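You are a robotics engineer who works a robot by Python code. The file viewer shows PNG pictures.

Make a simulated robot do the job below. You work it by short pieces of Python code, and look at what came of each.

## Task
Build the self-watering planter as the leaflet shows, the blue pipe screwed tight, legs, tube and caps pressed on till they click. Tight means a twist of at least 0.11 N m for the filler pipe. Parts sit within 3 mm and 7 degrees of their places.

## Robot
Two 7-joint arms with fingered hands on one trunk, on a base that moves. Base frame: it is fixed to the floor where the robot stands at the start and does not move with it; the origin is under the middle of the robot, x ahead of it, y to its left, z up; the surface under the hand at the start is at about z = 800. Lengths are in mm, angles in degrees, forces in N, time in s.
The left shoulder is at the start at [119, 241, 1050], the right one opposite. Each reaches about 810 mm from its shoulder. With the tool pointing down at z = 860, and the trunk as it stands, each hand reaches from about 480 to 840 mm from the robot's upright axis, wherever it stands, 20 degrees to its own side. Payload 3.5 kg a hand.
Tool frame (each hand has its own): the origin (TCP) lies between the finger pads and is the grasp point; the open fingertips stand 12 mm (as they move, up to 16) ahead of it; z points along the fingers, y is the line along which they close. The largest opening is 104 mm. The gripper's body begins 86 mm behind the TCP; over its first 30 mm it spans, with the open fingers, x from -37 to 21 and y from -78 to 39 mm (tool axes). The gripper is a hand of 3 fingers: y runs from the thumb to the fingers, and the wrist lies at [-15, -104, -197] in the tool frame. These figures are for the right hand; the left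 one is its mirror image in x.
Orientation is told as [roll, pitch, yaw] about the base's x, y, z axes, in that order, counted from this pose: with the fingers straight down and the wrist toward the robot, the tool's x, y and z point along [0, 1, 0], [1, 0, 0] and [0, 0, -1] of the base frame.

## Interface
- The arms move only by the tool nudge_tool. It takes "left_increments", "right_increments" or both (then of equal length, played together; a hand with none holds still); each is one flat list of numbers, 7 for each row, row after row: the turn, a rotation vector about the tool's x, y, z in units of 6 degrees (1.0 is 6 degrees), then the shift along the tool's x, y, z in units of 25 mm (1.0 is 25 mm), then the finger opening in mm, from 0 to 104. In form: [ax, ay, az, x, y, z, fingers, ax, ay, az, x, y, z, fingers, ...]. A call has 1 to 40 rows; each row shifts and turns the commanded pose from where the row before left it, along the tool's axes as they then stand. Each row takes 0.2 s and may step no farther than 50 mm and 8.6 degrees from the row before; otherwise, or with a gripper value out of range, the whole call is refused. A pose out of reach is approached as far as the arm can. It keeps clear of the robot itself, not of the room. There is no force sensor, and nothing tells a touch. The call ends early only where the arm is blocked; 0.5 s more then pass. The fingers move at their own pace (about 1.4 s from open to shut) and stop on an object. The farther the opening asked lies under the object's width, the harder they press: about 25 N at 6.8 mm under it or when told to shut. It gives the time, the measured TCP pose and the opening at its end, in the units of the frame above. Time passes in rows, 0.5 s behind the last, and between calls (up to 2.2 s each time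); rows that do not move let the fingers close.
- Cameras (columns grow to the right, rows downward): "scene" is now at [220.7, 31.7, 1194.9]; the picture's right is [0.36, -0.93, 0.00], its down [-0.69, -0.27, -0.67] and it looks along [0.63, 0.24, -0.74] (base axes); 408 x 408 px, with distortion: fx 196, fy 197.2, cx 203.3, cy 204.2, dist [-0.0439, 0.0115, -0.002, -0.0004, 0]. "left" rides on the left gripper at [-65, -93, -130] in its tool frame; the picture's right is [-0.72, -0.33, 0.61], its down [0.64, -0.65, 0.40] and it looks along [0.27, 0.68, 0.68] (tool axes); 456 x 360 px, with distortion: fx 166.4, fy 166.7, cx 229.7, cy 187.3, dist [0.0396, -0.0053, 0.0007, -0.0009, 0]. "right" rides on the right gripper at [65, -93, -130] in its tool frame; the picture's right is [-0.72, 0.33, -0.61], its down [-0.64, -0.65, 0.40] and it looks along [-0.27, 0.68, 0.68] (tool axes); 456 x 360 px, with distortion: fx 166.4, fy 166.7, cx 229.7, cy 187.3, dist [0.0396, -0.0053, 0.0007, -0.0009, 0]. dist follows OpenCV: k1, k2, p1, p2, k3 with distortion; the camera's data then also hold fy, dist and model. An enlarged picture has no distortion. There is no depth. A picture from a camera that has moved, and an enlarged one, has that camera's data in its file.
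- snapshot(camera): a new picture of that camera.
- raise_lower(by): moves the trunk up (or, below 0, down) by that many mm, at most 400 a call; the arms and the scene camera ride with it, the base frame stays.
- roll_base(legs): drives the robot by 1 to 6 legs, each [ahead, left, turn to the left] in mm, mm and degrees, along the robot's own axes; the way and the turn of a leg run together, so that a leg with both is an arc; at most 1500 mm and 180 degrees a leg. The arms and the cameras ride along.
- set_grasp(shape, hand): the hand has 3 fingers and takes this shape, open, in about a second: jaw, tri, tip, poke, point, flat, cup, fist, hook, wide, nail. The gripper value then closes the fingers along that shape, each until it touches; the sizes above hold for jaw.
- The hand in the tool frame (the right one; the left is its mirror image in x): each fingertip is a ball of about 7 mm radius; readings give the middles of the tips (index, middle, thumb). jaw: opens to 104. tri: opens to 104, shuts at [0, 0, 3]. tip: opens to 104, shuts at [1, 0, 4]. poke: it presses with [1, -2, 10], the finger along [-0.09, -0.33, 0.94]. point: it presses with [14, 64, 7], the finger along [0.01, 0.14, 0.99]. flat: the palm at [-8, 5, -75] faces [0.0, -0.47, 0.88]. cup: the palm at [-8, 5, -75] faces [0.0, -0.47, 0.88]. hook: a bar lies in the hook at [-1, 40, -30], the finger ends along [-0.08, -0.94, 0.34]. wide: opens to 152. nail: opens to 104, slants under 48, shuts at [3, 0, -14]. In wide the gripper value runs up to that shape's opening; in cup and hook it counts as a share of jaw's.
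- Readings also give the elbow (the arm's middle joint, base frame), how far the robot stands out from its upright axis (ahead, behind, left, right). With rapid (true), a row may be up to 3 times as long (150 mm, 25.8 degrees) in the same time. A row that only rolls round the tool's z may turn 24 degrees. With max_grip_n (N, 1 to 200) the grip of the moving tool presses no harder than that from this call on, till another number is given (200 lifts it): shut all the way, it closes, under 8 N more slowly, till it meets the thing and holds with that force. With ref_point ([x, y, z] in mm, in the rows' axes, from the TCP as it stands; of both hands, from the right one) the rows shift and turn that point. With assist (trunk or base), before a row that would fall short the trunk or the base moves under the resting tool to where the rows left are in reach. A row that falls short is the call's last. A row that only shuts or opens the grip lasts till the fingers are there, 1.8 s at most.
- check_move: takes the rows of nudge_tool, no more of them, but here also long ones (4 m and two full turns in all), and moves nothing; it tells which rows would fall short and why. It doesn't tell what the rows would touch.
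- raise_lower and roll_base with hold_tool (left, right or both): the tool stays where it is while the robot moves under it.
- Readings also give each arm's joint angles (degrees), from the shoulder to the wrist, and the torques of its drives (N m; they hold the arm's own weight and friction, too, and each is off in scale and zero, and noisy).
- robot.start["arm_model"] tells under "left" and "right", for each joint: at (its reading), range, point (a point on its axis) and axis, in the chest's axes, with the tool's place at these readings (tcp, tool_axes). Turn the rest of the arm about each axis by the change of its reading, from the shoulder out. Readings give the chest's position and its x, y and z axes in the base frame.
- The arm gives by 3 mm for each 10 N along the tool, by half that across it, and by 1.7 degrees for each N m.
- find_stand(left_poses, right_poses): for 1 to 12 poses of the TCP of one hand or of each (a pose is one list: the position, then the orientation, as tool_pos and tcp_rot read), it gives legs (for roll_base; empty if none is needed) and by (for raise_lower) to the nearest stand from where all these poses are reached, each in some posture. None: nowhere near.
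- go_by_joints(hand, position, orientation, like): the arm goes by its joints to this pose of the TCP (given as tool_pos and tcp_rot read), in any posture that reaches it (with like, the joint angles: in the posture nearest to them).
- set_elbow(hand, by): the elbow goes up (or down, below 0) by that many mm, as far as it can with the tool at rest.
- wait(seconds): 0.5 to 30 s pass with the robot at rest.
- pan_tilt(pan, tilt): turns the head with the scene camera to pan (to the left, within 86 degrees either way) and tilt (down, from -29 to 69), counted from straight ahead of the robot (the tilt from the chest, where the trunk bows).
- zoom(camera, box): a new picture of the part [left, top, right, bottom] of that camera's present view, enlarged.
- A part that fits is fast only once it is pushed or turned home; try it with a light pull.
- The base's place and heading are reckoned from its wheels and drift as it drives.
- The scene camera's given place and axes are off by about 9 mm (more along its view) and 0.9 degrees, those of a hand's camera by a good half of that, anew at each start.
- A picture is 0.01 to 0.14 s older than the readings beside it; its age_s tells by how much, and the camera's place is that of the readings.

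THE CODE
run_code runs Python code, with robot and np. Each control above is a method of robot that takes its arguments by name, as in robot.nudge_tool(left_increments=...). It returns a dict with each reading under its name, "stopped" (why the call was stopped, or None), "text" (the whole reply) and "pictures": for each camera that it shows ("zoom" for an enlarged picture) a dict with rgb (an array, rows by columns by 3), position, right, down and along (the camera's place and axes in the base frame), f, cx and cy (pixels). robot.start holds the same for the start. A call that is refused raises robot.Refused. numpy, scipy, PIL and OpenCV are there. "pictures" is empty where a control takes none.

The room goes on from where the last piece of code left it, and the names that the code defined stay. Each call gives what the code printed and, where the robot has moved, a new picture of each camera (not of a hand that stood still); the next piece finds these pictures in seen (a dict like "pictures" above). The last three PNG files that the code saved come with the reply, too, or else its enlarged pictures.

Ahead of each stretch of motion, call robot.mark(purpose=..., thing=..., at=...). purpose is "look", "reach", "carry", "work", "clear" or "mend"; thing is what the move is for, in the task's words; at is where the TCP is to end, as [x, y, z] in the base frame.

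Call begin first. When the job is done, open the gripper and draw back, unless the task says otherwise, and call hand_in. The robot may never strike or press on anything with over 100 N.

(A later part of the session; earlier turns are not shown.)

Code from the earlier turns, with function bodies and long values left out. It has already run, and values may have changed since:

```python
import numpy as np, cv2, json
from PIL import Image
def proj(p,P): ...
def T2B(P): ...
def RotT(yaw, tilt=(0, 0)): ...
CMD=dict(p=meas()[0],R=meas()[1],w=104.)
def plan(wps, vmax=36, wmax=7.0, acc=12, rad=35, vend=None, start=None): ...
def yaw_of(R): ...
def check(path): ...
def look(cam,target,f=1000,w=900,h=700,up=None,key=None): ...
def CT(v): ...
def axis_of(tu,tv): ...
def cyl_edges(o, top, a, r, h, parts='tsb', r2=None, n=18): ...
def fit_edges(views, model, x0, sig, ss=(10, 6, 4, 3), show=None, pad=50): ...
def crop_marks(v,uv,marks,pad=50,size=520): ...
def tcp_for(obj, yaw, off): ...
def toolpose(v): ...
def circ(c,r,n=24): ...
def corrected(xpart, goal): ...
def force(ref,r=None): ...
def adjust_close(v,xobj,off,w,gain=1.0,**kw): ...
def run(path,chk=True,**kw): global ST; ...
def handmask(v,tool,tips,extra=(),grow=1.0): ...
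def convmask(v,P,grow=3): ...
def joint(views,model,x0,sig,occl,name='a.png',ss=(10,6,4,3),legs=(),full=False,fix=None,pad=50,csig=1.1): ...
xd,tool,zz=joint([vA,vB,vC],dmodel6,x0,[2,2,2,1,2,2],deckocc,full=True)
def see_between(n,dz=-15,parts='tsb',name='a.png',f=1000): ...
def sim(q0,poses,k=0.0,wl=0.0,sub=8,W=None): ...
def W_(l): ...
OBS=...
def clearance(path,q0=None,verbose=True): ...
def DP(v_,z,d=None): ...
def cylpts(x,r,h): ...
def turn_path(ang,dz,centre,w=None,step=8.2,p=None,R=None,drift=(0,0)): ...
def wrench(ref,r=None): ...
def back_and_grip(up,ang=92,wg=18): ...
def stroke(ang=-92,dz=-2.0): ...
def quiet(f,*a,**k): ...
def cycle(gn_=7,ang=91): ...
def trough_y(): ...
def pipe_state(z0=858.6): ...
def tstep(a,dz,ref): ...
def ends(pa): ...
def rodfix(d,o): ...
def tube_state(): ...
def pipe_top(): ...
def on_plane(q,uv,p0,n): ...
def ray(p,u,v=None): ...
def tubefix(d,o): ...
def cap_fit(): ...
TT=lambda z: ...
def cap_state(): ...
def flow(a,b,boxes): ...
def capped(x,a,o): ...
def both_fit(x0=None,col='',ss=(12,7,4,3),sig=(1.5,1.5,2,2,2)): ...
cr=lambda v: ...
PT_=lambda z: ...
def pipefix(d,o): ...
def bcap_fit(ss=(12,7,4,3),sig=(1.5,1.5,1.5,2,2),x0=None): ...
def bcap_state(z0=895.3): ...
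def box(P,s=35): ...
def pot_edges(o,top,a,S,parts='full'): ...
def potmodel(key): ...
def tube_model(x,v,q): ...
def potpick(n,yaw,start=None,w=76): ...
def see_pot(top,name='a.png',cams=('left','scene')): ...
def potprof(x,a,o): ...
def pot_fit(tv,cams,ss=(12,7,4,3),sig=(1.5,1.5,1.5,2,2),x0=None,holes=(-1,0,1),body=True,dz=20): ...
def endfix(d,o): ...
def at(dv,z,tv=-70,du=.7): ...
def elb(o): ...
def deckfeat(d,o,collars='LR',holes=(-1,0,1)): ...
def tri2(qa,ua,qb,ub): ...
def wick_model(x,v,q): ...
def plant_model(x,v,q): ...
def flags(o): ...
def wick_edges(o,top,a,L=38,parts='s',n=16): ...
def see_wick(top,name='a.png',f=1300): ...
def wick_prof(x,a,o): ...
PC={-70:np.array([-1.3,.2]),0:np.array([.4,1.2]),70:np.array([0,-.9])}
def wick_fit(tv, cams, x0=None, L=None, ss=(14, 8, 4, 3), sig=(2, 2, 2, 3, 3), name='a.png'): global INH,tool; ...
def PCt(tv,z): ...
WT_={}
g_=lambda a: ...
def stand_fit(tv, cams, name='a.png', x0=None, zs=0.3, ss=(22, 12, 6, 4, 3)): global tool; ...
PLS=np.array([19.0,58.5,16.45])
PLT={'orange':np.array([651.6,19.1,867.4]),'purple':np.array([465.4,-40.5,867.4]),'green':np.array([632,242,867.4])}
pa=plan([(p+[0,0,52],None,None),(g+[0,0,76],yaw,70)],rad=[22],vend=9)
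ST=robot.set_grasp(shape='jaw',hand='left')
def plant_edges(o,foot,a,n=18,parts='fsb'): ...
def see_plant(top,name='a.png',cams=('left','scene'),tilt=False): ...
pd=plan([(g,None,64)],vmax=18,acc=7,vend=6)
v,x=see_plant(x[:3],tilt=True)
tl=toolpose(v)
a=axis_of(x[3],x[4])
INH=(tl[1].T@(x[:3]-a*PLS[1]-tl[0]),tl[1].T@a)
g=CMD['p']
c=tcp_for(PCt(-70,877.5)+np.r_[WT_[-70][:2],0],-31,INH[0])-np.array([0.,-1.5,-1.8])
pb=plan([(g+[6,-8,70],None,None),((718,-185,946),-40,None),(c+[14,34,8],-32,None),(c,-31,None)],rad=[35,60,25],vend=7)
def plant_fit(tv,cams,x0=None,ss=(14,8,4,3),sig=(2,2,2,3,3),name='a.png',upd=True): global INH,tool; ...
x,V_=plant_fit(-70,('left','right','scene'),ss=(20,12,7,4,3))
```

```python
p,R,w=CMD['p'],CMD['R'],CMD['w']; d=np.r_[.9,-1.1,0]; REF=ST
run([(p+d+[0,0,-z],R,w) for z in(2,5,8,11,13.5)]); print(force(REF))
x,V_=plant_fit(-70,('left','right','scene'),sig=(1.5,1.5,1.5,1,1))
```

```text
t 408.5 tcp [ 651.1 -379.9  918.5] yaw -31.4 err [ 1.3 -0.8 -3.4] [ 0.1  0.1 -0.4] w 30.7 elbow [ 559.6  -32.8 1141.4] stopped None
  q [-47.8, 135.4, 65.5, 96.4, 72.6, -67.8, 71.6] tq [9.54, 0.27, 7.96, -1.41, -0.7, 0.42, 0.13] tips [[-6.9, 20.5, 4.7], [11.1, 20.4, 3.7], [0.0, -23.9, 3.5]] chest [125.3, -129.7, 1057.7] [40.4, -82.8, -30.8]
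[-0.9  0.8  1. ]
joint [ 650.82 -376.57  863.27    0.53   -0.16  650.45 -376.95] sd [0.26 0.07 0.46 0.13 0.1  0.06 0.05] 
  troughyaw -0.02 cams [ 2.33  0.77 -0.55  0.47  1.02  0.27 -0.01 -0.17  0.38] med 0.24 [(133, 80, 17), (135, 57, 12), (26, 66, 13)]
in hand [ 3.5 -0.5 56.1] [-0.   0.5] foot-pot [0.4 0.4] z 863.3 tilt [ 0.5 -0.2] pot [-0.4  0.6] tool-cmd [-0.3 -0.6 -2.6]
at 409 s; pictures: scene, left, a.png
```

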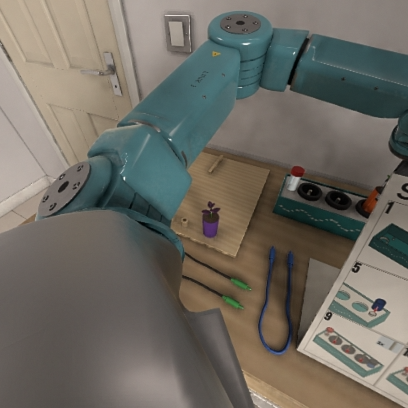

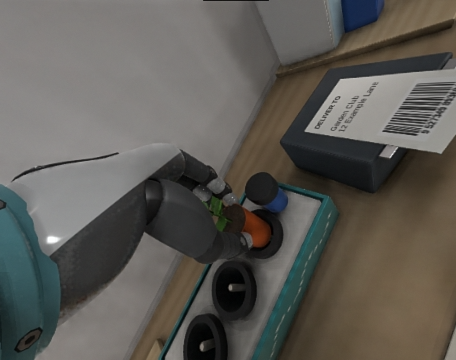

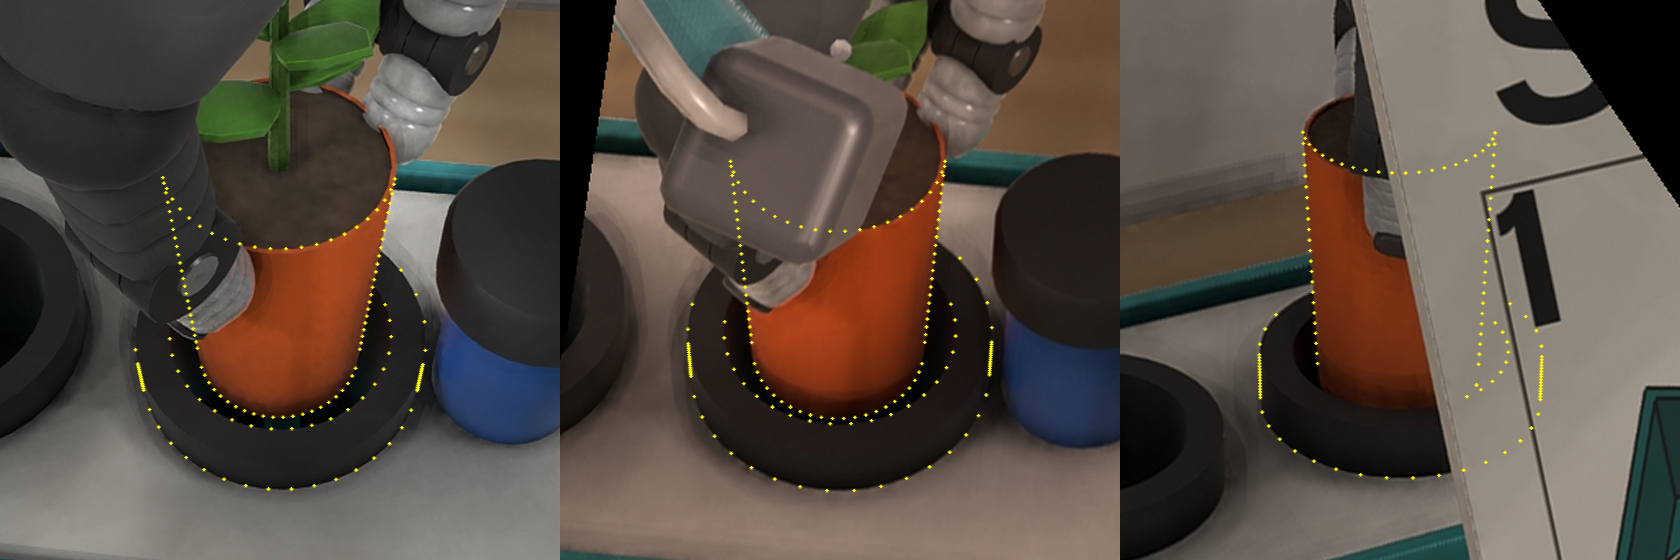

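```python
p,R,w=CMD['p'],CMD['R'],CMD['w']; d=np.r_[0,-.4,0]; REF=ST
run([(p+d+[0,0,-z],R,w) for z in(3,9,16,23,28.5,32,34)]); print(force(REF))
x,V_=plant_fit(-70,('left','right','scene'),sig=(1.5,1.5,1.5,1,1))
```

```text
t 410.4 tcp [ 651.3 -380.9  885.4] yaw -31.4 err [ 1.5 -1.4 -2.5] [ 0.1  0.1 -0.4] w 30.7 elbow [ 561.9  -39.1 1126.8] stopped None
  q [-52.3, 135.3, 65.1, 97.1, 68.1, -65.5, 74.8] tq [9.63, 0.14, 7.89, -1.49, -0.68, 0.28, 0.11] tips [[-6.9, 20.5, 4.7], [11.1, 20.4, 3.7], [0.0, -23.9, 3.5]] chest [123.6, -128.6, 1058.8] [40.4, -82.8, -30.8]
[ 0.1 -0.7 -0.3]
joint [ 650.98 -377.73  829.88    0.      0.06  650.48 -376.89] sd [0.67 0.21 0.75 0.77 0.25 0.07 0.05] 
  troughyaw -0.00 cams [ 2.29 -0.17  0.46  0.53  0.93 -0.03 -0.11 -0.13  0.35] med 0.28 [(71, 70, 16), (64, 54, 12), (37, 64, 13)]
in hand [ 3.6  0.  56. ] [-0.2 -0. ] foot-pot [ 0.5 -0.8] z 829.9 tilt [0.  0.1] pot [-0.4  0.6] tool-cmd [-0.7 -1.1 -2.1]
at 410 s; pictures: scene, left, a.png
```

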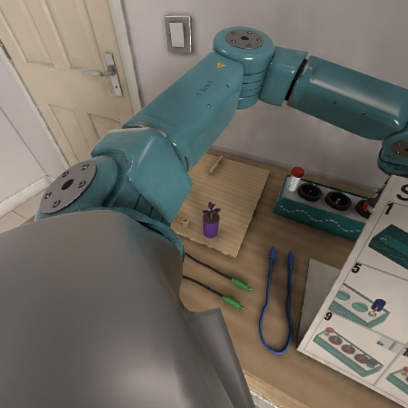

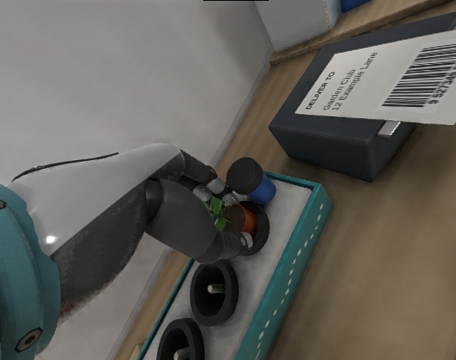

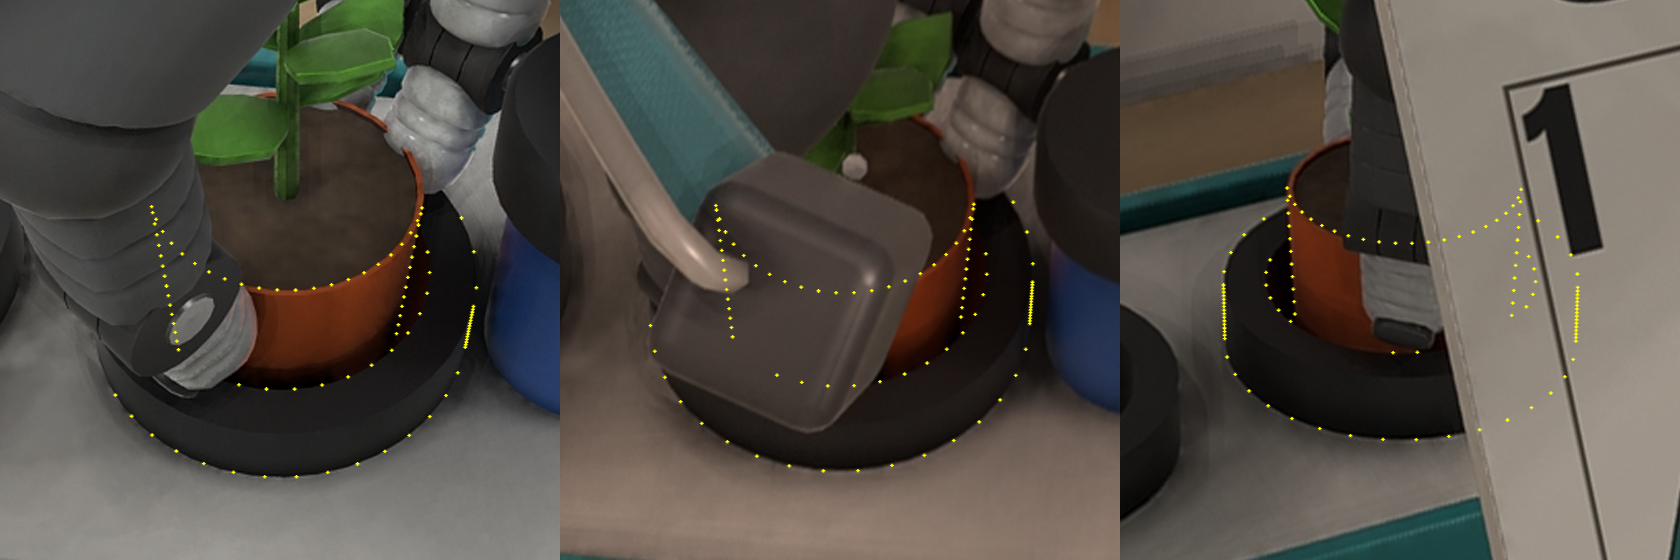

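```python
p,R,w=CMD['p'],CMD['R'],CMD['w']; q=p+[-.3,.4,-3.2]; REF=ST
quiet(run,[(p+(q-p)*.6,R,w),(q,R,w)]); print(force(REF))
robot.mark(purpose='clear',thing='orange plant',at=list(T2B(q+[0,0,70])))
quiet(run,[(q,R,58)])
x,V_=plant_fit(-70,('left','right','scene'),sig=(1.5,1.5,2.5,1,1),x0=np.r_[PCt(-70,827),0,0],upd=False)
```

```text
[ 0.9 -1.3 -0.1]
joint [ 650.21 -377.16  826.59   -0.21   -0.26  650.17 -376.8 ] sd [0.66 0.2  0.72 0.82 0.23 0.07 0.05] 
  troughyaw -0.08 cams [ 2.32 -0.65  0.13  0.71  1.01 -0.04 -0.09 -0.14  0.32] med 0.29 [(83, 69, 16), (64, 53, 12), (33, 64, 13)]
in hand [ 3.9  0.2 55.8] [-0.5 -0.1] foot-pot [ 0.  -0.4] z 826.6 tilt [-0.2 -0.3] pot [-0.7  0.7] tool-cmd [-1.4 -1.2 -2.3]
at 413 s; pictures: scene, left, a.png
```

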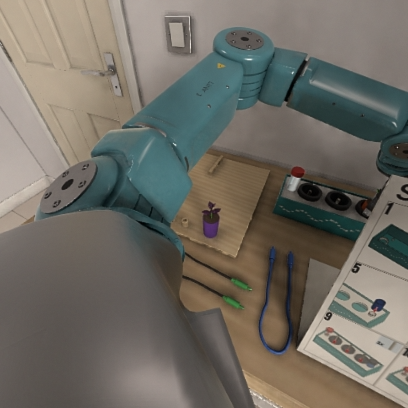

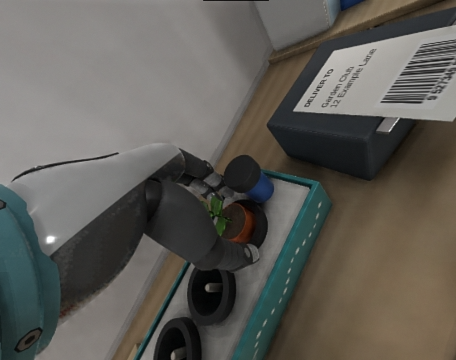

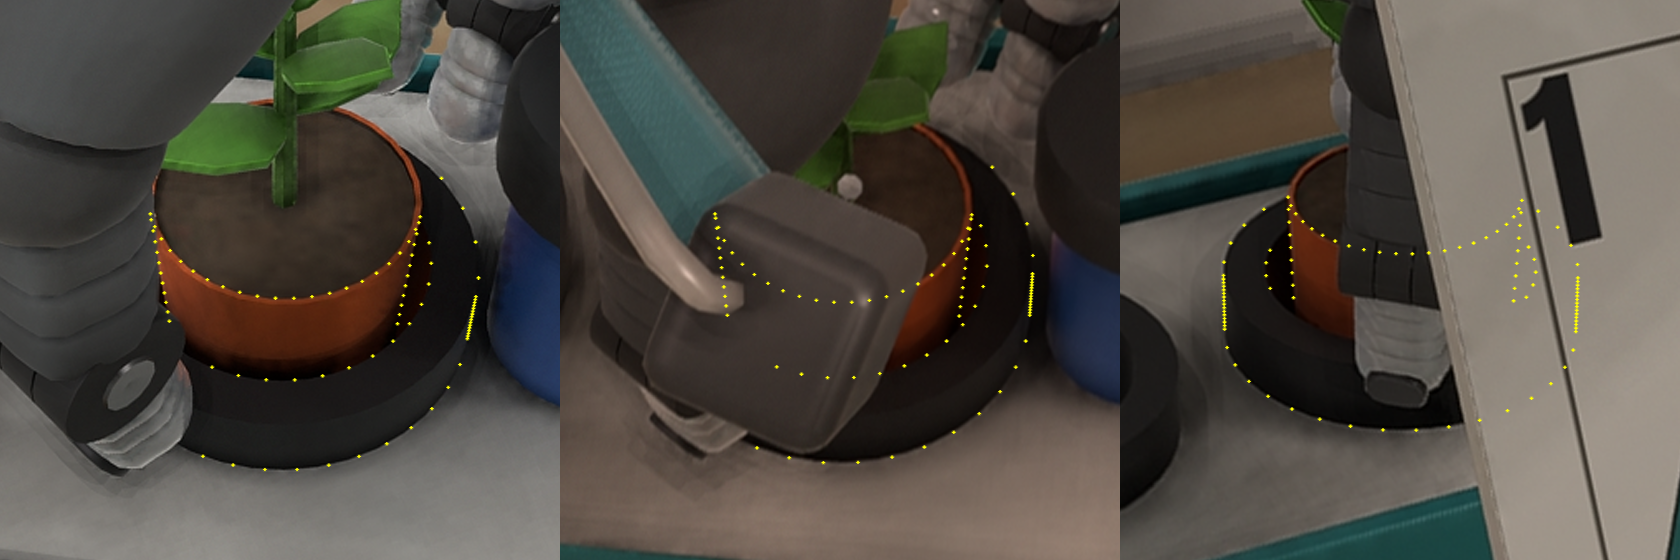

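```python
import inspect
OBS['orange2']=(650,-377,23,930)
pu=OBS.pop('purple')
p0=CMD['p'].copy(); R0=CMD['R']
for yaw in (-90,-100,-110,-120):
    g=tcp_for(PLT['purple'],yaw,(2.5,.3,-2.5))-[1.5,-2,-2.5]
    wps=[(p0+[0,0,76],R0,58),(np.array([615,-215,965.]),RotT(-58),62),(g+[0,0,84],RotT(yaw),64),(g,RotT(yaw),64)]
    path=plan(wps); print(yaw,len(path),g)
    cl,o=clearance(path); print(elb(o),flags(o))
OBS['purple']=pu
v=look('scene',np.array([560,-150,860.]),520,1100,800); Image.fromarray(g_(v['rgb'])).save('a.png')
```

```text
-90 19 [461.4 -38.2 867.4]
clear [(('cam', 'leaf'), 41), (('wrist', 'leaf'), 59), (('fore', 'leaf'), 72)] min elbow z 846 max joint step 11 end q [ -15.   41.   72.  144.  105. -105.  -23.]
[380. 190. 846.] [17. 11. 64.  0. 47.  2. 97.]
-100 19 [461.5 -37.8 867.4]
clear [(('cam', 'leaf'), 41), (('wrist', 'leaf'), 59), (('fore', 'leaf'), 72)] min elbow z 901 max joint step 10 end q [-28.  45.  75. 144. 110. -96. -32.]
[363. 240. 901.] [17. 11. 66.  0. 44. 13. 97.]
-110 20 [461.7 -37.4 867.4]
clear [(('cam', 'leaf'), 41), (('wrist', 'leaf'), 59), (('fore', 'leaf'), 72)] min elbow z 910 max joint step 10 end q [-28.  48.  72. 141. 113. -97. -40.]
[377. 239. 910.] [17. 11. 69.  3. 40. 12. 97.]
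-120 21 [461.9 -37.  867.4]
clear [(('cam', 'leaf'), 40), (('wrist', 'leaf'), 59), (('fore', 'leaf'), 72)] min elbow z 921 max joint step 10 end q [-28.  52.  70. 138. 116. -99. -48.]
[392. 238. 921.] [17. 11. 72.  6. 37. 10. 97.]
at 413 s; pictures: a.png
```

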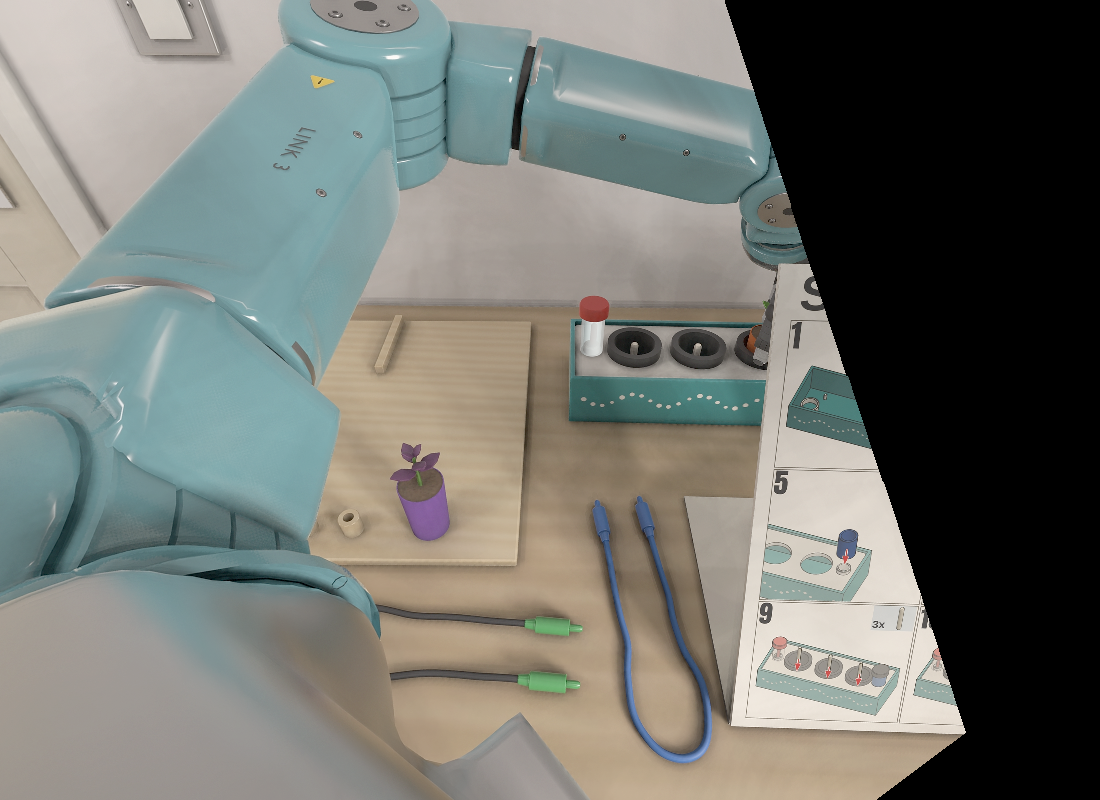

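```python
OBS.pop('purple')
yaw=-112
g=tcp_for(PLT['purple'],yaw,(2.5,.3,-2.5))-[1.5,-2,-2.5]
wps=[(p0+[0,0,78],R0,58),(np.array([612,-215,968.]),RotT(-58),62),(g+[0,0,92],RotT(yaw),64),(g,RotT(yaw),64)]
path=plan(wps,rad=[22,40,28],vend=7)
for p,R,w in path: print(p,round(yaw_of(R)),round(w))
cl,o=clearance(path); print(elb(o),flags(o)); print(check(path))
```

```text
[ 649.5 -379.1  892.7] -31 58
[ 649.5 -379.1  912.1] -31 58
[ 649.5 -379.   942.8] -31 58
[ 646.2 -364.5  962.5] -33 58
[ 638.8 -331.9  964.3] -39 59
[ 631.1 -298.6  965.3] -44 60
[ 623.5 -265.4  966.4] -50 61
[ 614.9 -233.1  967.3] -55 62
[ 601.9 -205.5  967.3] -61 62
[ 584.5 -182.5  966.4] -68 62
[ 566.  -160.6  965.4] -75 63
[ 547.5 -138.8  964.3] -81 63
[ 529.1 -116.9  963.3] -88 63
[510.6 -95.1 962.2] -94 63
[492.1 -73.2 961.1] -101 64
[473.8 -51.6 959.8] -108 64
[462.9 -38.7 945.1] -112 64
[461.7 -37.3 913.1] -112 64
[461.7 -37.3 886.2] -112 64
[461.7 -37.3 872. ] -112 64
[461.7 -37.3 867.4] -112 64
clear [(('cam', 'leaf'), 40), (('wrist', 'leaf'), 59), (('fore', 'leaf'), 72)] min elbow z 913 max joint step 10 end q [-28.  49.  72. 141. 114. -97. -42.]
[377. 241. 913.] [17. 11. 68.  3. 38. 10. 97.]
every row is in reach
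left fingertips at the last pose, as now bent (base frame): [[445.0, 56.0, 862.0], [462.0, 55.0, 862.0], [459.0, 128.0, 863.0]]
at 413 s; pictures: scene
```

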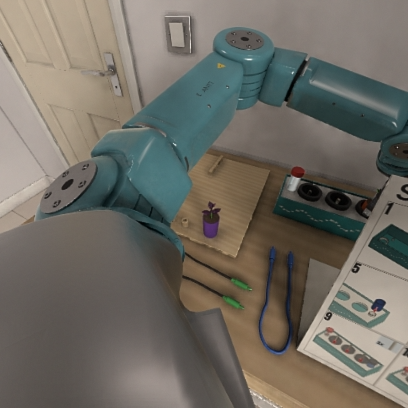

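```python
robot.mark(purpose='reach',thing='purple plant',at=list(T2B(g)))
run(path)
v,x=see_plant(PLT['purple'],cams=('left','scene')); print(x)
```

```text
t 417.3 tcp [459.9 -40.8 863.4] yaw -112.1 err [-1.8 -3.5 -4. ] [ 0.2  0.1 -0.1] w 62.3 elbow [373.8 244.6 917.1] stopped None
  q [-28.6, 49.0, 69.1, 141.0, 111.6, -95.7, -41.9] tq [-0.16, 4.1, 4.51, 0.64, 0.47, 0.54, 0.04] tips [[-6.1, 38.3, 4.1], [11.1, 37.8, 3.7], [0.4, -39.1, 3.1]] chest [123.9, -128.8, 1058.6] [40.4, -82.8, -30.8]
fit [463.31 -40.84 868.    -0.    -0.     0.71  -0.09   0.37] sd [0.05 0.19 0.32 0.01 0.01 0.32 0.26 0.52] n 119 med 0.24
in tool [ 4.3 -0.7 -4.8]
[463.3 -40.8 868.   -0.   -0.    0.7  -0.1   0.4]
at 417 s; pictures: scene, left, a.png
```

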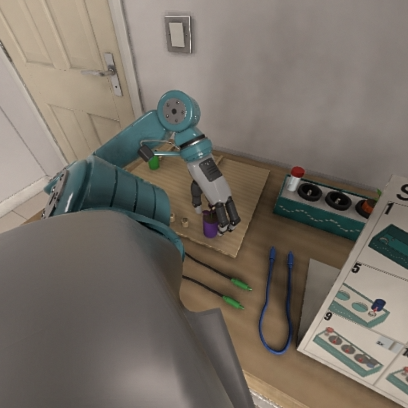

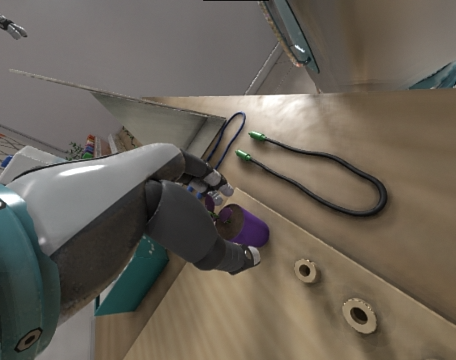

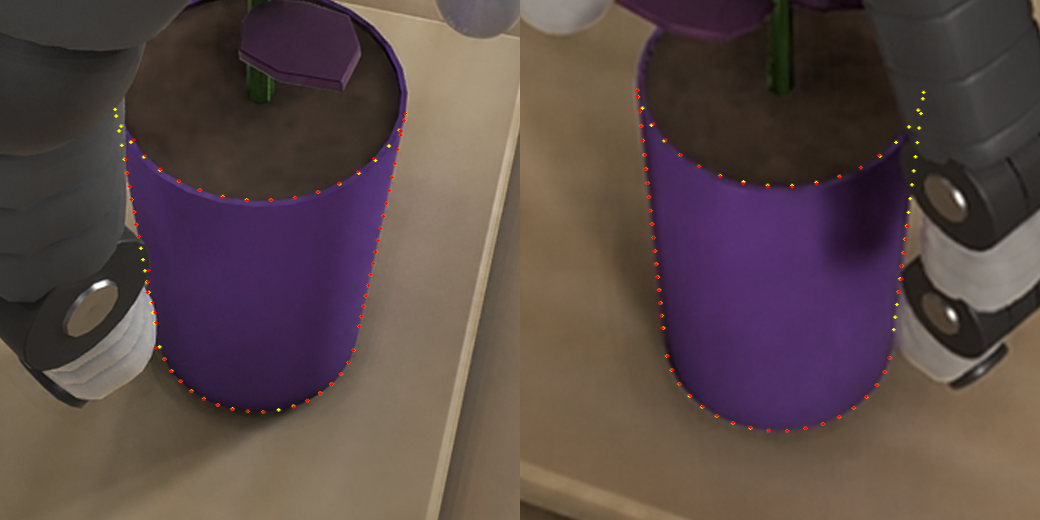

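```python
adjust_close(v,x[:3],(2.4,.2,-2.3),26,max_grip_n=11)
v,x=see_plant(x[:3],cams=('left','scene'),tilt=True)
tl=toolpose(v); a=axis_of(x[3],x[4]); INH=(tl[1].T@(x[:3]-a*PLS[1]-tl[0]),tl[1].T@a); print(INH)
print('tool-cmd',tl[0]-CMD['p'])
tv=0
for yaw in (-35,-42,-50,-60):
    c=tcp_for(PCt(tv,877.5)+np.r_[WT_[tv][:2],0],yaw,INH[0])-[0,-1.5,-1.8]
    pp=CMD['p']
    wps=[(np.r_[pp[:2],950],None,None),(np.array([592,-192,952.]),RotT(-68),None),(c+[-8,8,14],RotT(yaw),None),(c,RotT(yaw),None)]
    path=plan(wps,rad=[28,40,12],vmax=32,vend=6); print(yaw,c,len(path)); cl,o=clearance(path); print(elb(o),flags(o))
```

```text
obj in tool [ 4.3 -0.7 -4.8] shift [2.1 0.1 2.4]
t 418.9 tcp [462.  -39.  867.3] yaw -112.1 err [-1.8 -1.9 -2.5] [ 0.2  0.1 -0.1] w 32.0 elbow [379.2 246.4 920.9] stopped None
  q [-28.3, 49.7, 69.4, 140.3, 112.0, -96.0, -41.9] tq [0.02, 4.19, 4.96, 0.39, 0.63, 0.49, 0.1] tips [[-5.9, 21.9, 3.7], [10.9, 20.9, 3.3], [0.5, -23.7, 2.3]] chest [123.9, -128.8, 1058.6] [40.4, -82.8, -30.8]
fit [463.68 -39.83 868.9   -0.15  -0.87   0.33  -0.99   0.31] sd [0.07 0.28 0.43 0.09 0.11 0.36 0.31 0.65] n 100 med 0.26
in tool [ 1.6  0.5 -2.4]
(array([ 1.7, -0.2, 56.1]), array([-0.,  0., -1.]))
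tool-cmd [-1.4 -1.6 -3.4]
-35 [ 650.7 -306.6  935.4] 17
clear [(('cam', 'leaf'), 34), (('wrist', 'leaf'), 83), (('fore', 'leaf'), 96)] min elbow z 922 max joint step 11 end q [-36. 122.  59. 109.  75. -67.  65.]
[380. 244. 922.] [ 30.  25.  62.   4.  39.  16. 107.]
-42 [ 650.6 -306.5  935.4] 16
clear [(('cam', 'leaf'), 38), (('wrist', 'leaf'), 92), (('fore', 'leaf'), 105)] min elbow z 922 max joint step 11 end q [-36. 120.  59. 108.  78. -63.  56.]
[380. 244. 922.] [ 30.  27.  62.   4.  39.  16. 116.]
-50 [ 650.4 -306.3  935.4] 16
clear [(('cam', 'leaf'), 43), (('wrist', 'leaf'), 105), (('elbow', 'green'), 110)] min elbow z 922 max joint step 9 end q [-36. 118.  59. 107.  82. -59.  45.]
[380. 244. 922.] [ 30.  29.  62.   4.  39.  16. 127.]
-60 [ 650.2 -306.1  935.4] 16
clear [(('cam', 'leaf'), 53), (('elbow', 'green'), 110), (('upper', 'green'), 117)] min elbow z 922 max joint step 9 end q [-36. 117.  59. 105.  89. -56.  30.]
[380. 244. 922.] [ 30.  30.  62.   4.  39.  16. 132.]
at 419 s; pictures: scene, left, a.png
```

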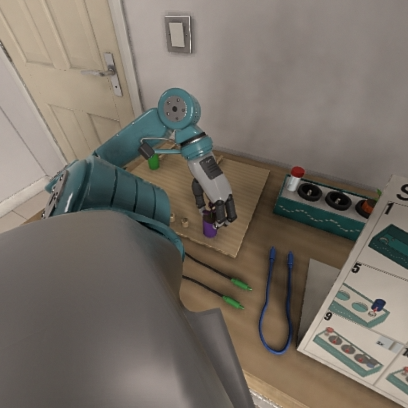

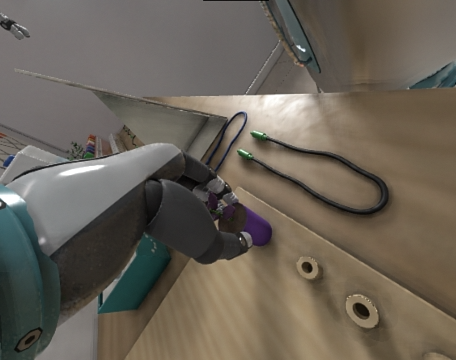

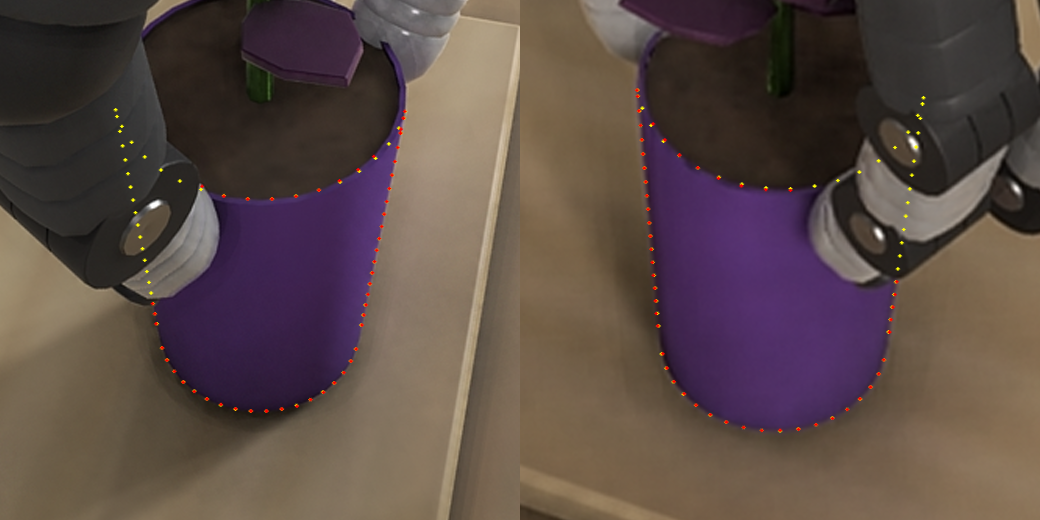

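```python
yaw=-36
c=tcp_for(PCt(tv,877.5)+np.r_[WT_[tv][:2],0],yaw,INH[0])-[0,-1.5,-1.8]
wps=[(np.r_[pp[:2],950],None,None),(np.array([592,-192,952.]),RotT(-68),None),(c+[-6,8,14],RotT(yaw),None),(c,RotT(yaw),None)]
path=plan(wps,rad=[32,40,12],vmax=32,vend=6); cl,o=clearance(path)
robot.mark(purpose='carry',thing='purple plant',at=list(T2B(c-[0,0,51])))
run(path); REF=ST
x,V_=plant_fit(tv,('left','scene'),ss=(20,12,7,4,3))
```

```text
clear [(('cam', 'leaf'), 36), (('wrist', 'leaf'), 84), (('fore', 'leaf'), 97)] min elbow z 922 max joint step 10 end q [-36. 122.  58. 109.  76. -66.  64.]
t 422.7 tcp [ 652.7 -308.5  934.1] yaw -35.9 err [ 2.  -2.  -1.3] [0.1 0.1 0.1] w 31.2 elbow [ 557.4   47.8 1135. ] stopped None
  q [-41.8, 120.5, 64.4, 108.3, 73.5, -68.5, 62.9] tq [8.4, 1.75, 8.34, -1.24, -0.67, 0.53, 0.1] tips [[-5.6, 20.8, 4.3], [12.7, 21.0, 4.4], [0.5, -23.7, 2.3]] chest [125.8, -128.7, 1056.5] [40.4, -82.8, -30.8]
joint [ 651.63 -305.11  876.81    0.81    0.09  651.89 -306.28] sd [0.14 0.07 0.18 0.12 0.11 0.07 0.05] 
  troughyaw 0.03 cams [ 1.69  0.71  0.17  0.53 -0.19 -0.15] med 0.23 [(136, 102, 24), (150, 92, 17)]
in hand [ 1.  -0.8 55.5] [0.5 0.5] foot-pot [-0.3  1.2] z 876.8 tilt [0.8 0.1] pot [-0.9  1.3] tool-cmd [ 1.1  0.2 -3. ]
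at 423 s; pictures: scene, left, a.png
```

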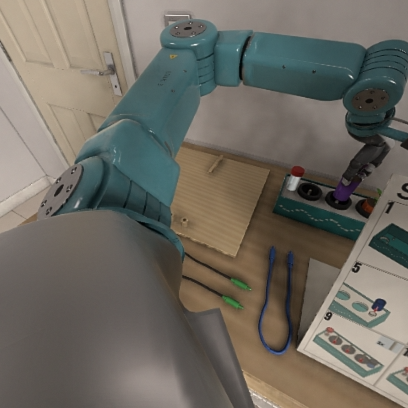

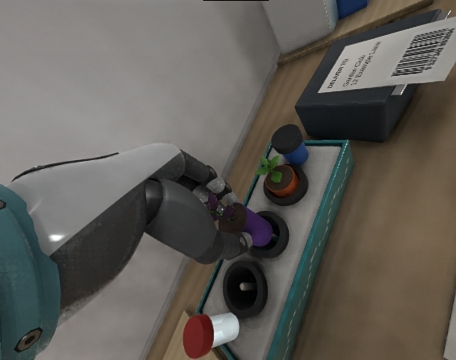

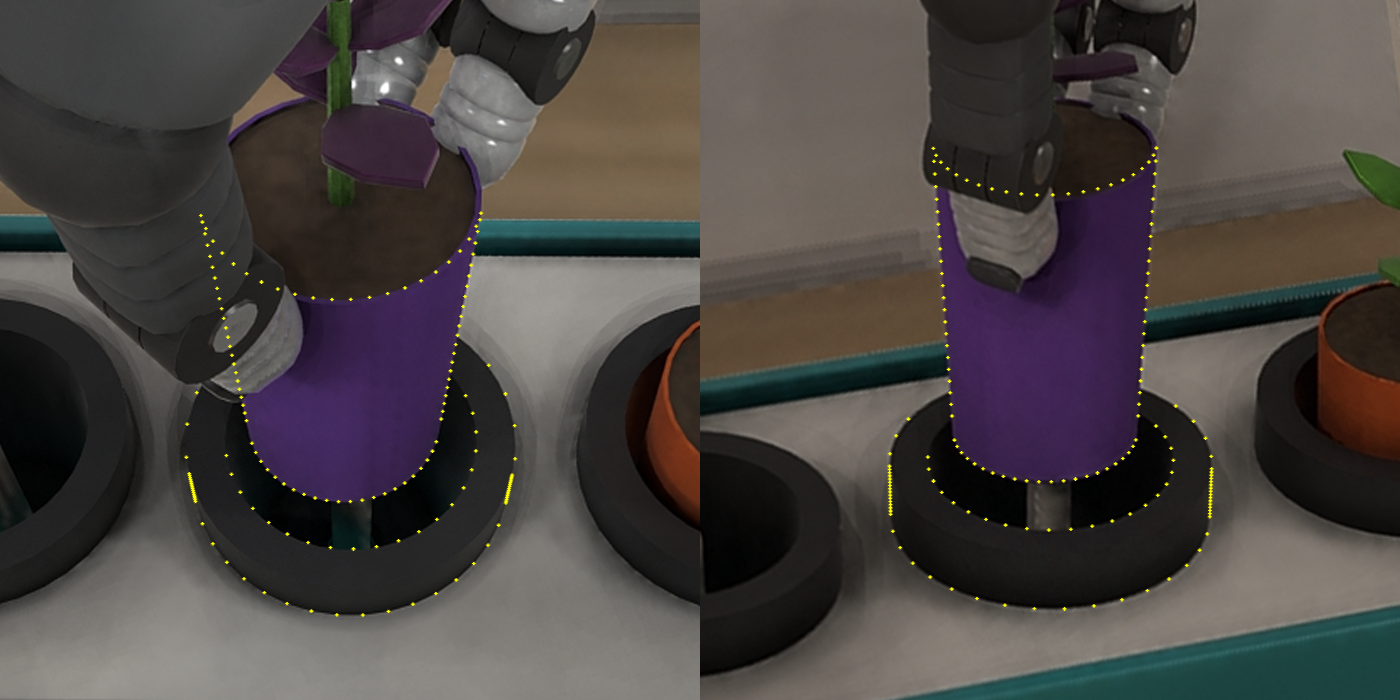

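```python
goal=np.r_[x[5:7]+WT_[tv][:2],863.]
q,Rq=corrected(x,goal); print(q-CMD['p'])
path=plan([(np.r_[q[:2],q[2]+9.5],Rq,None),(q,Rq,None)],vmax=6,acc=4,rad=2); print(len(path))
run(path); print(force(REF))
x,V_=plant_fit(tv,('left','scene'),ss=(14,8,4,3),upd=False)
```

```text
[ -0.6  -1.8 -13.8]
4
t 423.8 tcp [ 651.7 -309.4  920.5] yaw -35.9 err [ 1.6 -1.  -1. ] [-0.1  0.2  0.1] w 31.2 elbow [ 560.7   43.1 1128.9] stopped None
  q [-42.8, 120.9, 63.3, 109.5, 70.7, -67.3, 65.4] tq [8.01, 2.22, 8.24, -1.4, -0.57, 0.39, 0.08] tips [[-5.6, 20.8, 4.3], [12.7, 21.0, 4.4], [0.5, -23.7, 2.3]] chest [125.9, -128.9, 1056.5] [40.4, -82.8, -30.8]
[ 0.1 -0.2  0.5]
joint [ 650.26 -307.95  862.7     1.22   -0.15  651.99 -306.28] sd [0.19 0.09 0.29 0.18 0.12 0.07 0.06] 
  troughyaw -0.01 cams [ 1.71  0.47  0.2   0.5  -0.28 -0.11] med 0.27 [(116, 97, 23), (120, 92, 17)]
in hand [ 0.8 -1.2 57. ] [1.  1.6] foot-pot [-1.7 -1.7] z 862.7 tilt [ 1.2 -0.1] pot [-0.8  1.3] tool-cmd [-0.1 -1.  -1.8]
at 424 s; pictures: scene, left, a.png
```

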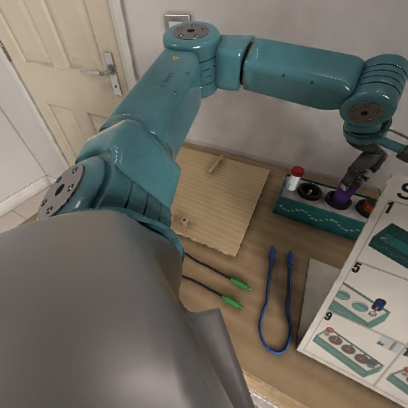

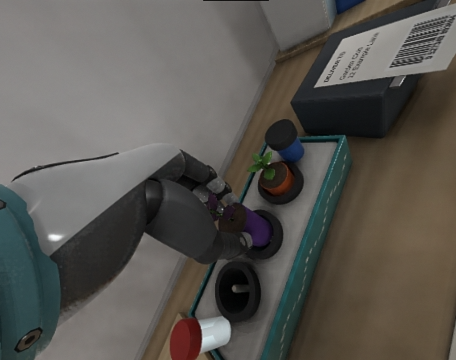

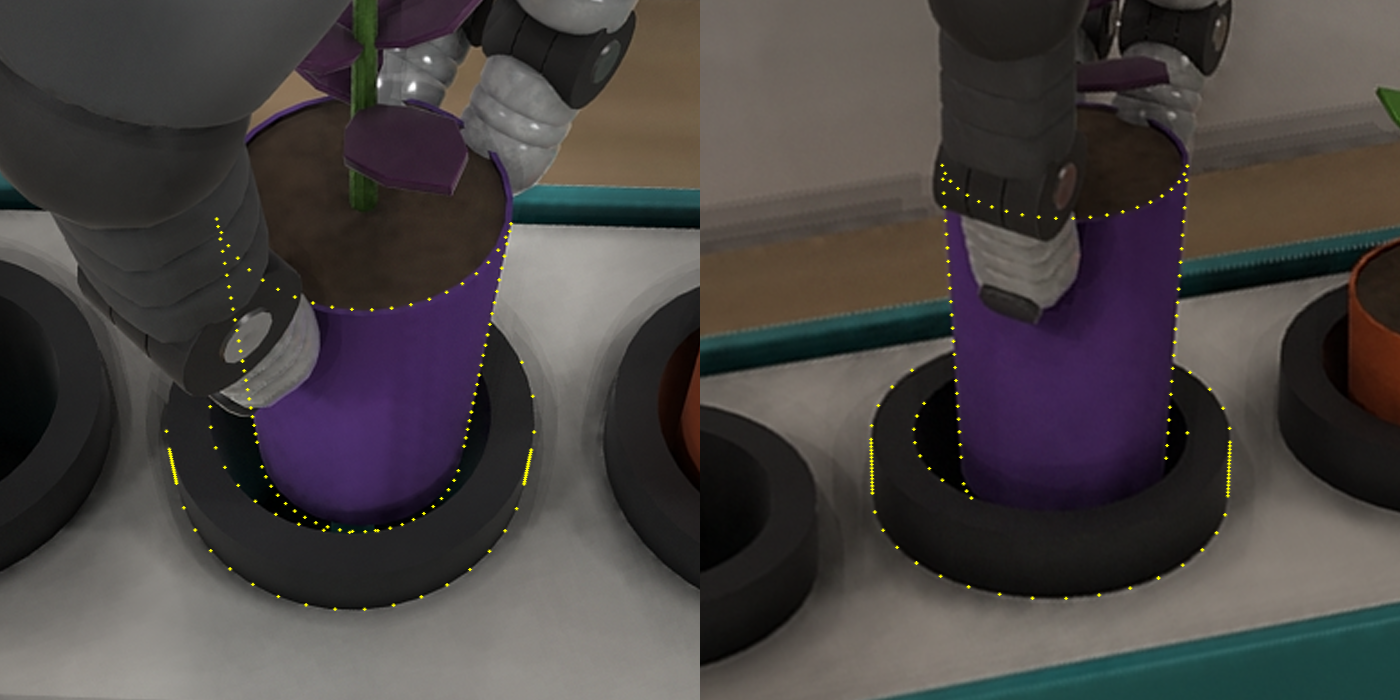

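```python
q=CMD['p']+[0.4,0.4,-37.0]
run(plan([(q,None,None)],vmax=12,acc=7,vend=3)); print(force(REF))
x,V_=plant_fit(tv,('left','scene'),ss=(14,8,4,3),upd=False)
```

```text
t 425.4 tcp [ 651.4 -308.6  884.2] yaw -35.9 err [ 0.9 -0.6 -0.3] [-0.1  0.1  0.1] w 31.2 elbow [ 562.8   42.6 1119.7] stopped None
  q [-46.2, 120.6, 60.5, 110.9, 65.6, -63.6, 69.3] tq [7.01, 2.11, 7.03, -1.1, -0.14, 0.21, 0.08] tips [[-5.6, 20.8, 4.3], [12.7, 21.0, 4.4], [0.5, -23.7, 2.3]] chest [125.6, -128.9, 1056.5] [40.4, -82.8, -30.8]
[ 1.  -1.   2.8]
joint [ 651.76 -308.14  826.56   -0.63    0.71  651.78 -306.38] sd [1.34 0.35 0.63 1.35 0.37 0.08 0.06] 
  troughyaw 0.06 cams [ 1.4   0.22 -0.1   0.49 -0.21 -0.04] med 0.29 [(57, 79, 20), (86, 83, 17)]
in hand [ 1.3  0.8 56.1] [ 0.6 -0.3] foot-pot [-0.  -1.8] z 826.6 tilt [-0.6  0.7] pot [-1.   1.2] tool-cmd [-0.8 -0.8 -1.9]
at 425 s; pictures: scene, left, a.png
```

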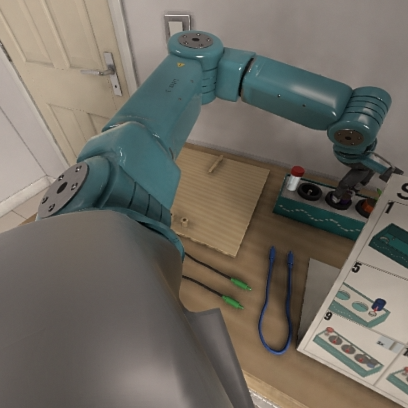

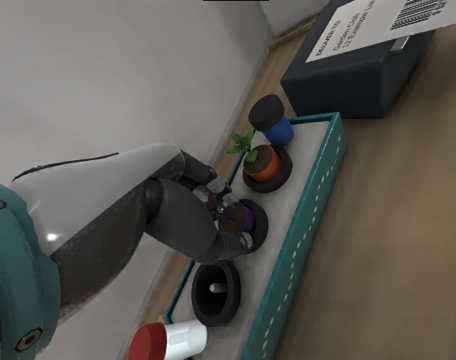

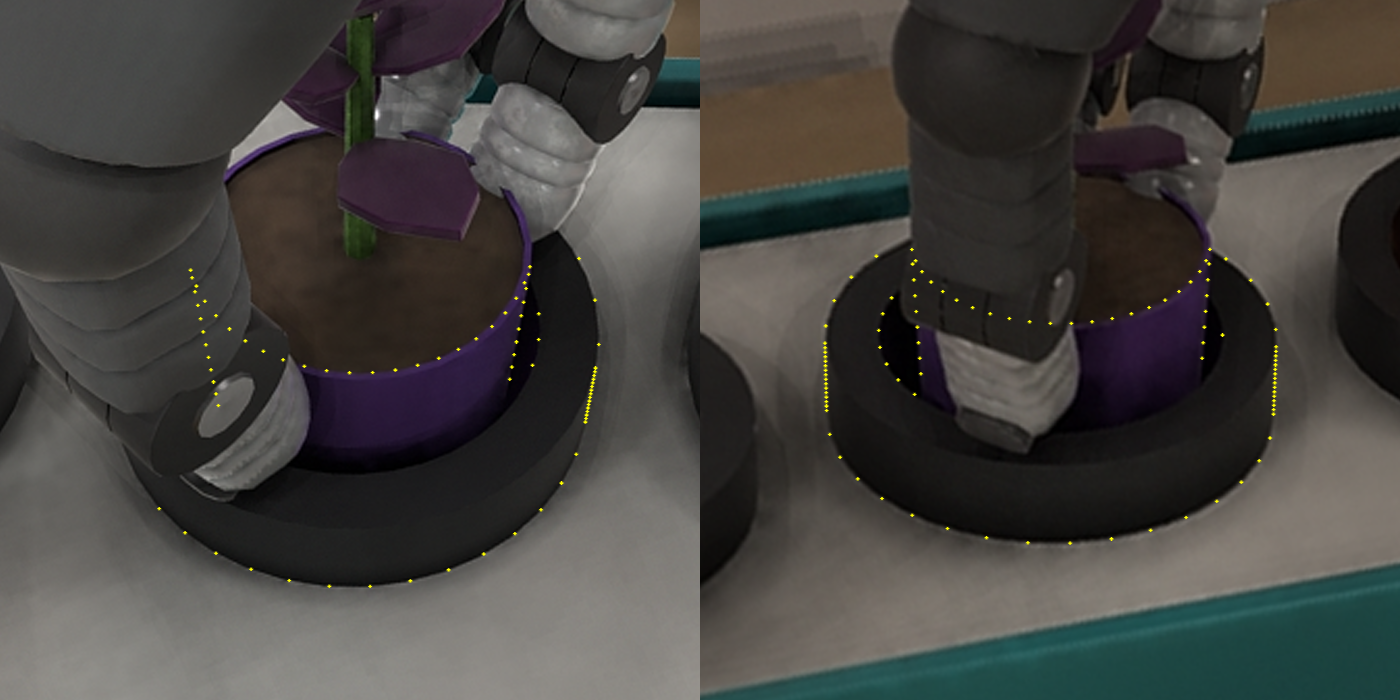

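```python
robot.mark(purpose='clear',thing='purple plant',at=list(T2B(CMD['p']+[0,0,78])))
run([(CMD['p'],CMD['R'],58)],chk=False)
x,V_=plant_fit(tv,('left','scene'),x0=np.r_[x[:3],0,0],ss=(14,8,4,3),upd=False)
OBS['purple2']=(652,-307,23,930)
OBS.pop('green')
p0=CMD['p'].copy(); R0=CMD['R']
for yaw in (-20,-30,-45,-60,-75):
    g=tcp_for(PLT['green'],yaw,(2.5,.3,-2.5))-[1.5,-2,-2.5]
    wps=[(p0+[0,0,80],R0,58),(g+[0,0,96],RotT(yaw),66),(g,RotT(yaw),66)]
    path=plan(wps,vmax=44,rad=[22,30]); print(yaw,len(path),g)
    cl,o=clearance(path); print(elb(o),flags(o))
```

```text
t 426.8 tcp [ 651.  -309.2  881.9] yaw -35.9 err [ 0.5 -1.2 -2.6] [0.  0.1 0.1] w 56.8 elbow [ 562.8   42.6 1119.7] stopped None
  q [-46.3, 120.6, 60.5, 110.8, 65.6, -63.6, 69.3] tq [8.2, 1.57, 8.14, -1.22, -0.54, 0.32, 0.08] tips [[-6.1, 35.7, 4.7], [11.9, 36.4, 3.6], [-0.2, -37.6, 2.8]] chest [125.8, -128.8, 1056.5] [40.4, -82.8, -30.8]
joint [ 651.16 -307.65  826.92   -0.35    0.25  651.79 -306.38] sd [1.   0.23 0.63 1.14 0.26 0.07 0.06] 
  troughyaw 0.01 cams [ 1.78 -0.13  0.04  0.52 -0.28 -0.1 ] med 0.30 [(76, 75, 20), (73, 81, 17)]
in hand [ 1.4  0.1 54.8] [0.5 0.1] foot-pot [-0.6 -1.3] z 826.9 tilt [-0.3  0.2] pot [-1.   1.2] tool-cmd [-0.9 -0.9 -2.8]
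-20 20 [629.4 241.8 867.4]
clear [(('cam', 'leaf'), 51), (('wrist', 'leaf'), 65), (('fore', 'leaf'), 78)] min elbow z 916 max joint step 9 end q [-37.  37.  98. 104.  78. -90. -17.]
[301. 261. 916.] [ 23.  25.  36.  16.  83.   9. 104.]
-30 20 [629.  242.  867.4]
clear [(('cam', 'leaf'), 51), (('wrist', 'leaf'), 65), (('fore', 'leaf'), 78)] min elbow z 923 max joint step 10 end q [-38.  39.  98.  99.  84. -91. -28.]
[309. 264. 923.] [ 23.  25.  35.  17.  78.  10. 104.]
-45 20 [628.5 242.4 867.4]
clear [(('cam', 'leaf'), 51), (('wrist', 'leaf'), 65), (('fore', 'leaf'), 78)] min elbow z 938 max joint step 10 end q [-40.  43.  98.  91.  92. -95. -44.]
[323. 268. 938.] [ 23.  25.  35.  19.  71.   9. 104.]
-60 20 [628.2 243.  867.4]
clear [(('cam', 'leaf'), 51), (('wrist', 'leaf'), 65), (('fore', 'leaf'), 78)] min elbow z 946 max joint step 10 end q [-43.  47.  97.  83.  99. -99. -59.]
[422. 234. 946.] [ 20.  25.  35.  20.  65.   4. 104.]
-75 20 [628.  243.6 867.4]
clear [(('cam', 'leaf'), 51), (('wrist', 'leaf'), 65), (('fore', 'leaf'), 78)] min elbow z 951 max joint step 11 end q [ -47.   52.   96.   75.  104. -104.  -74.]
[427. 232. 951.] [15. 25. 35. 22. 59.  0. 98.]
at 427 s; pictures: scene, left, a.png
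```

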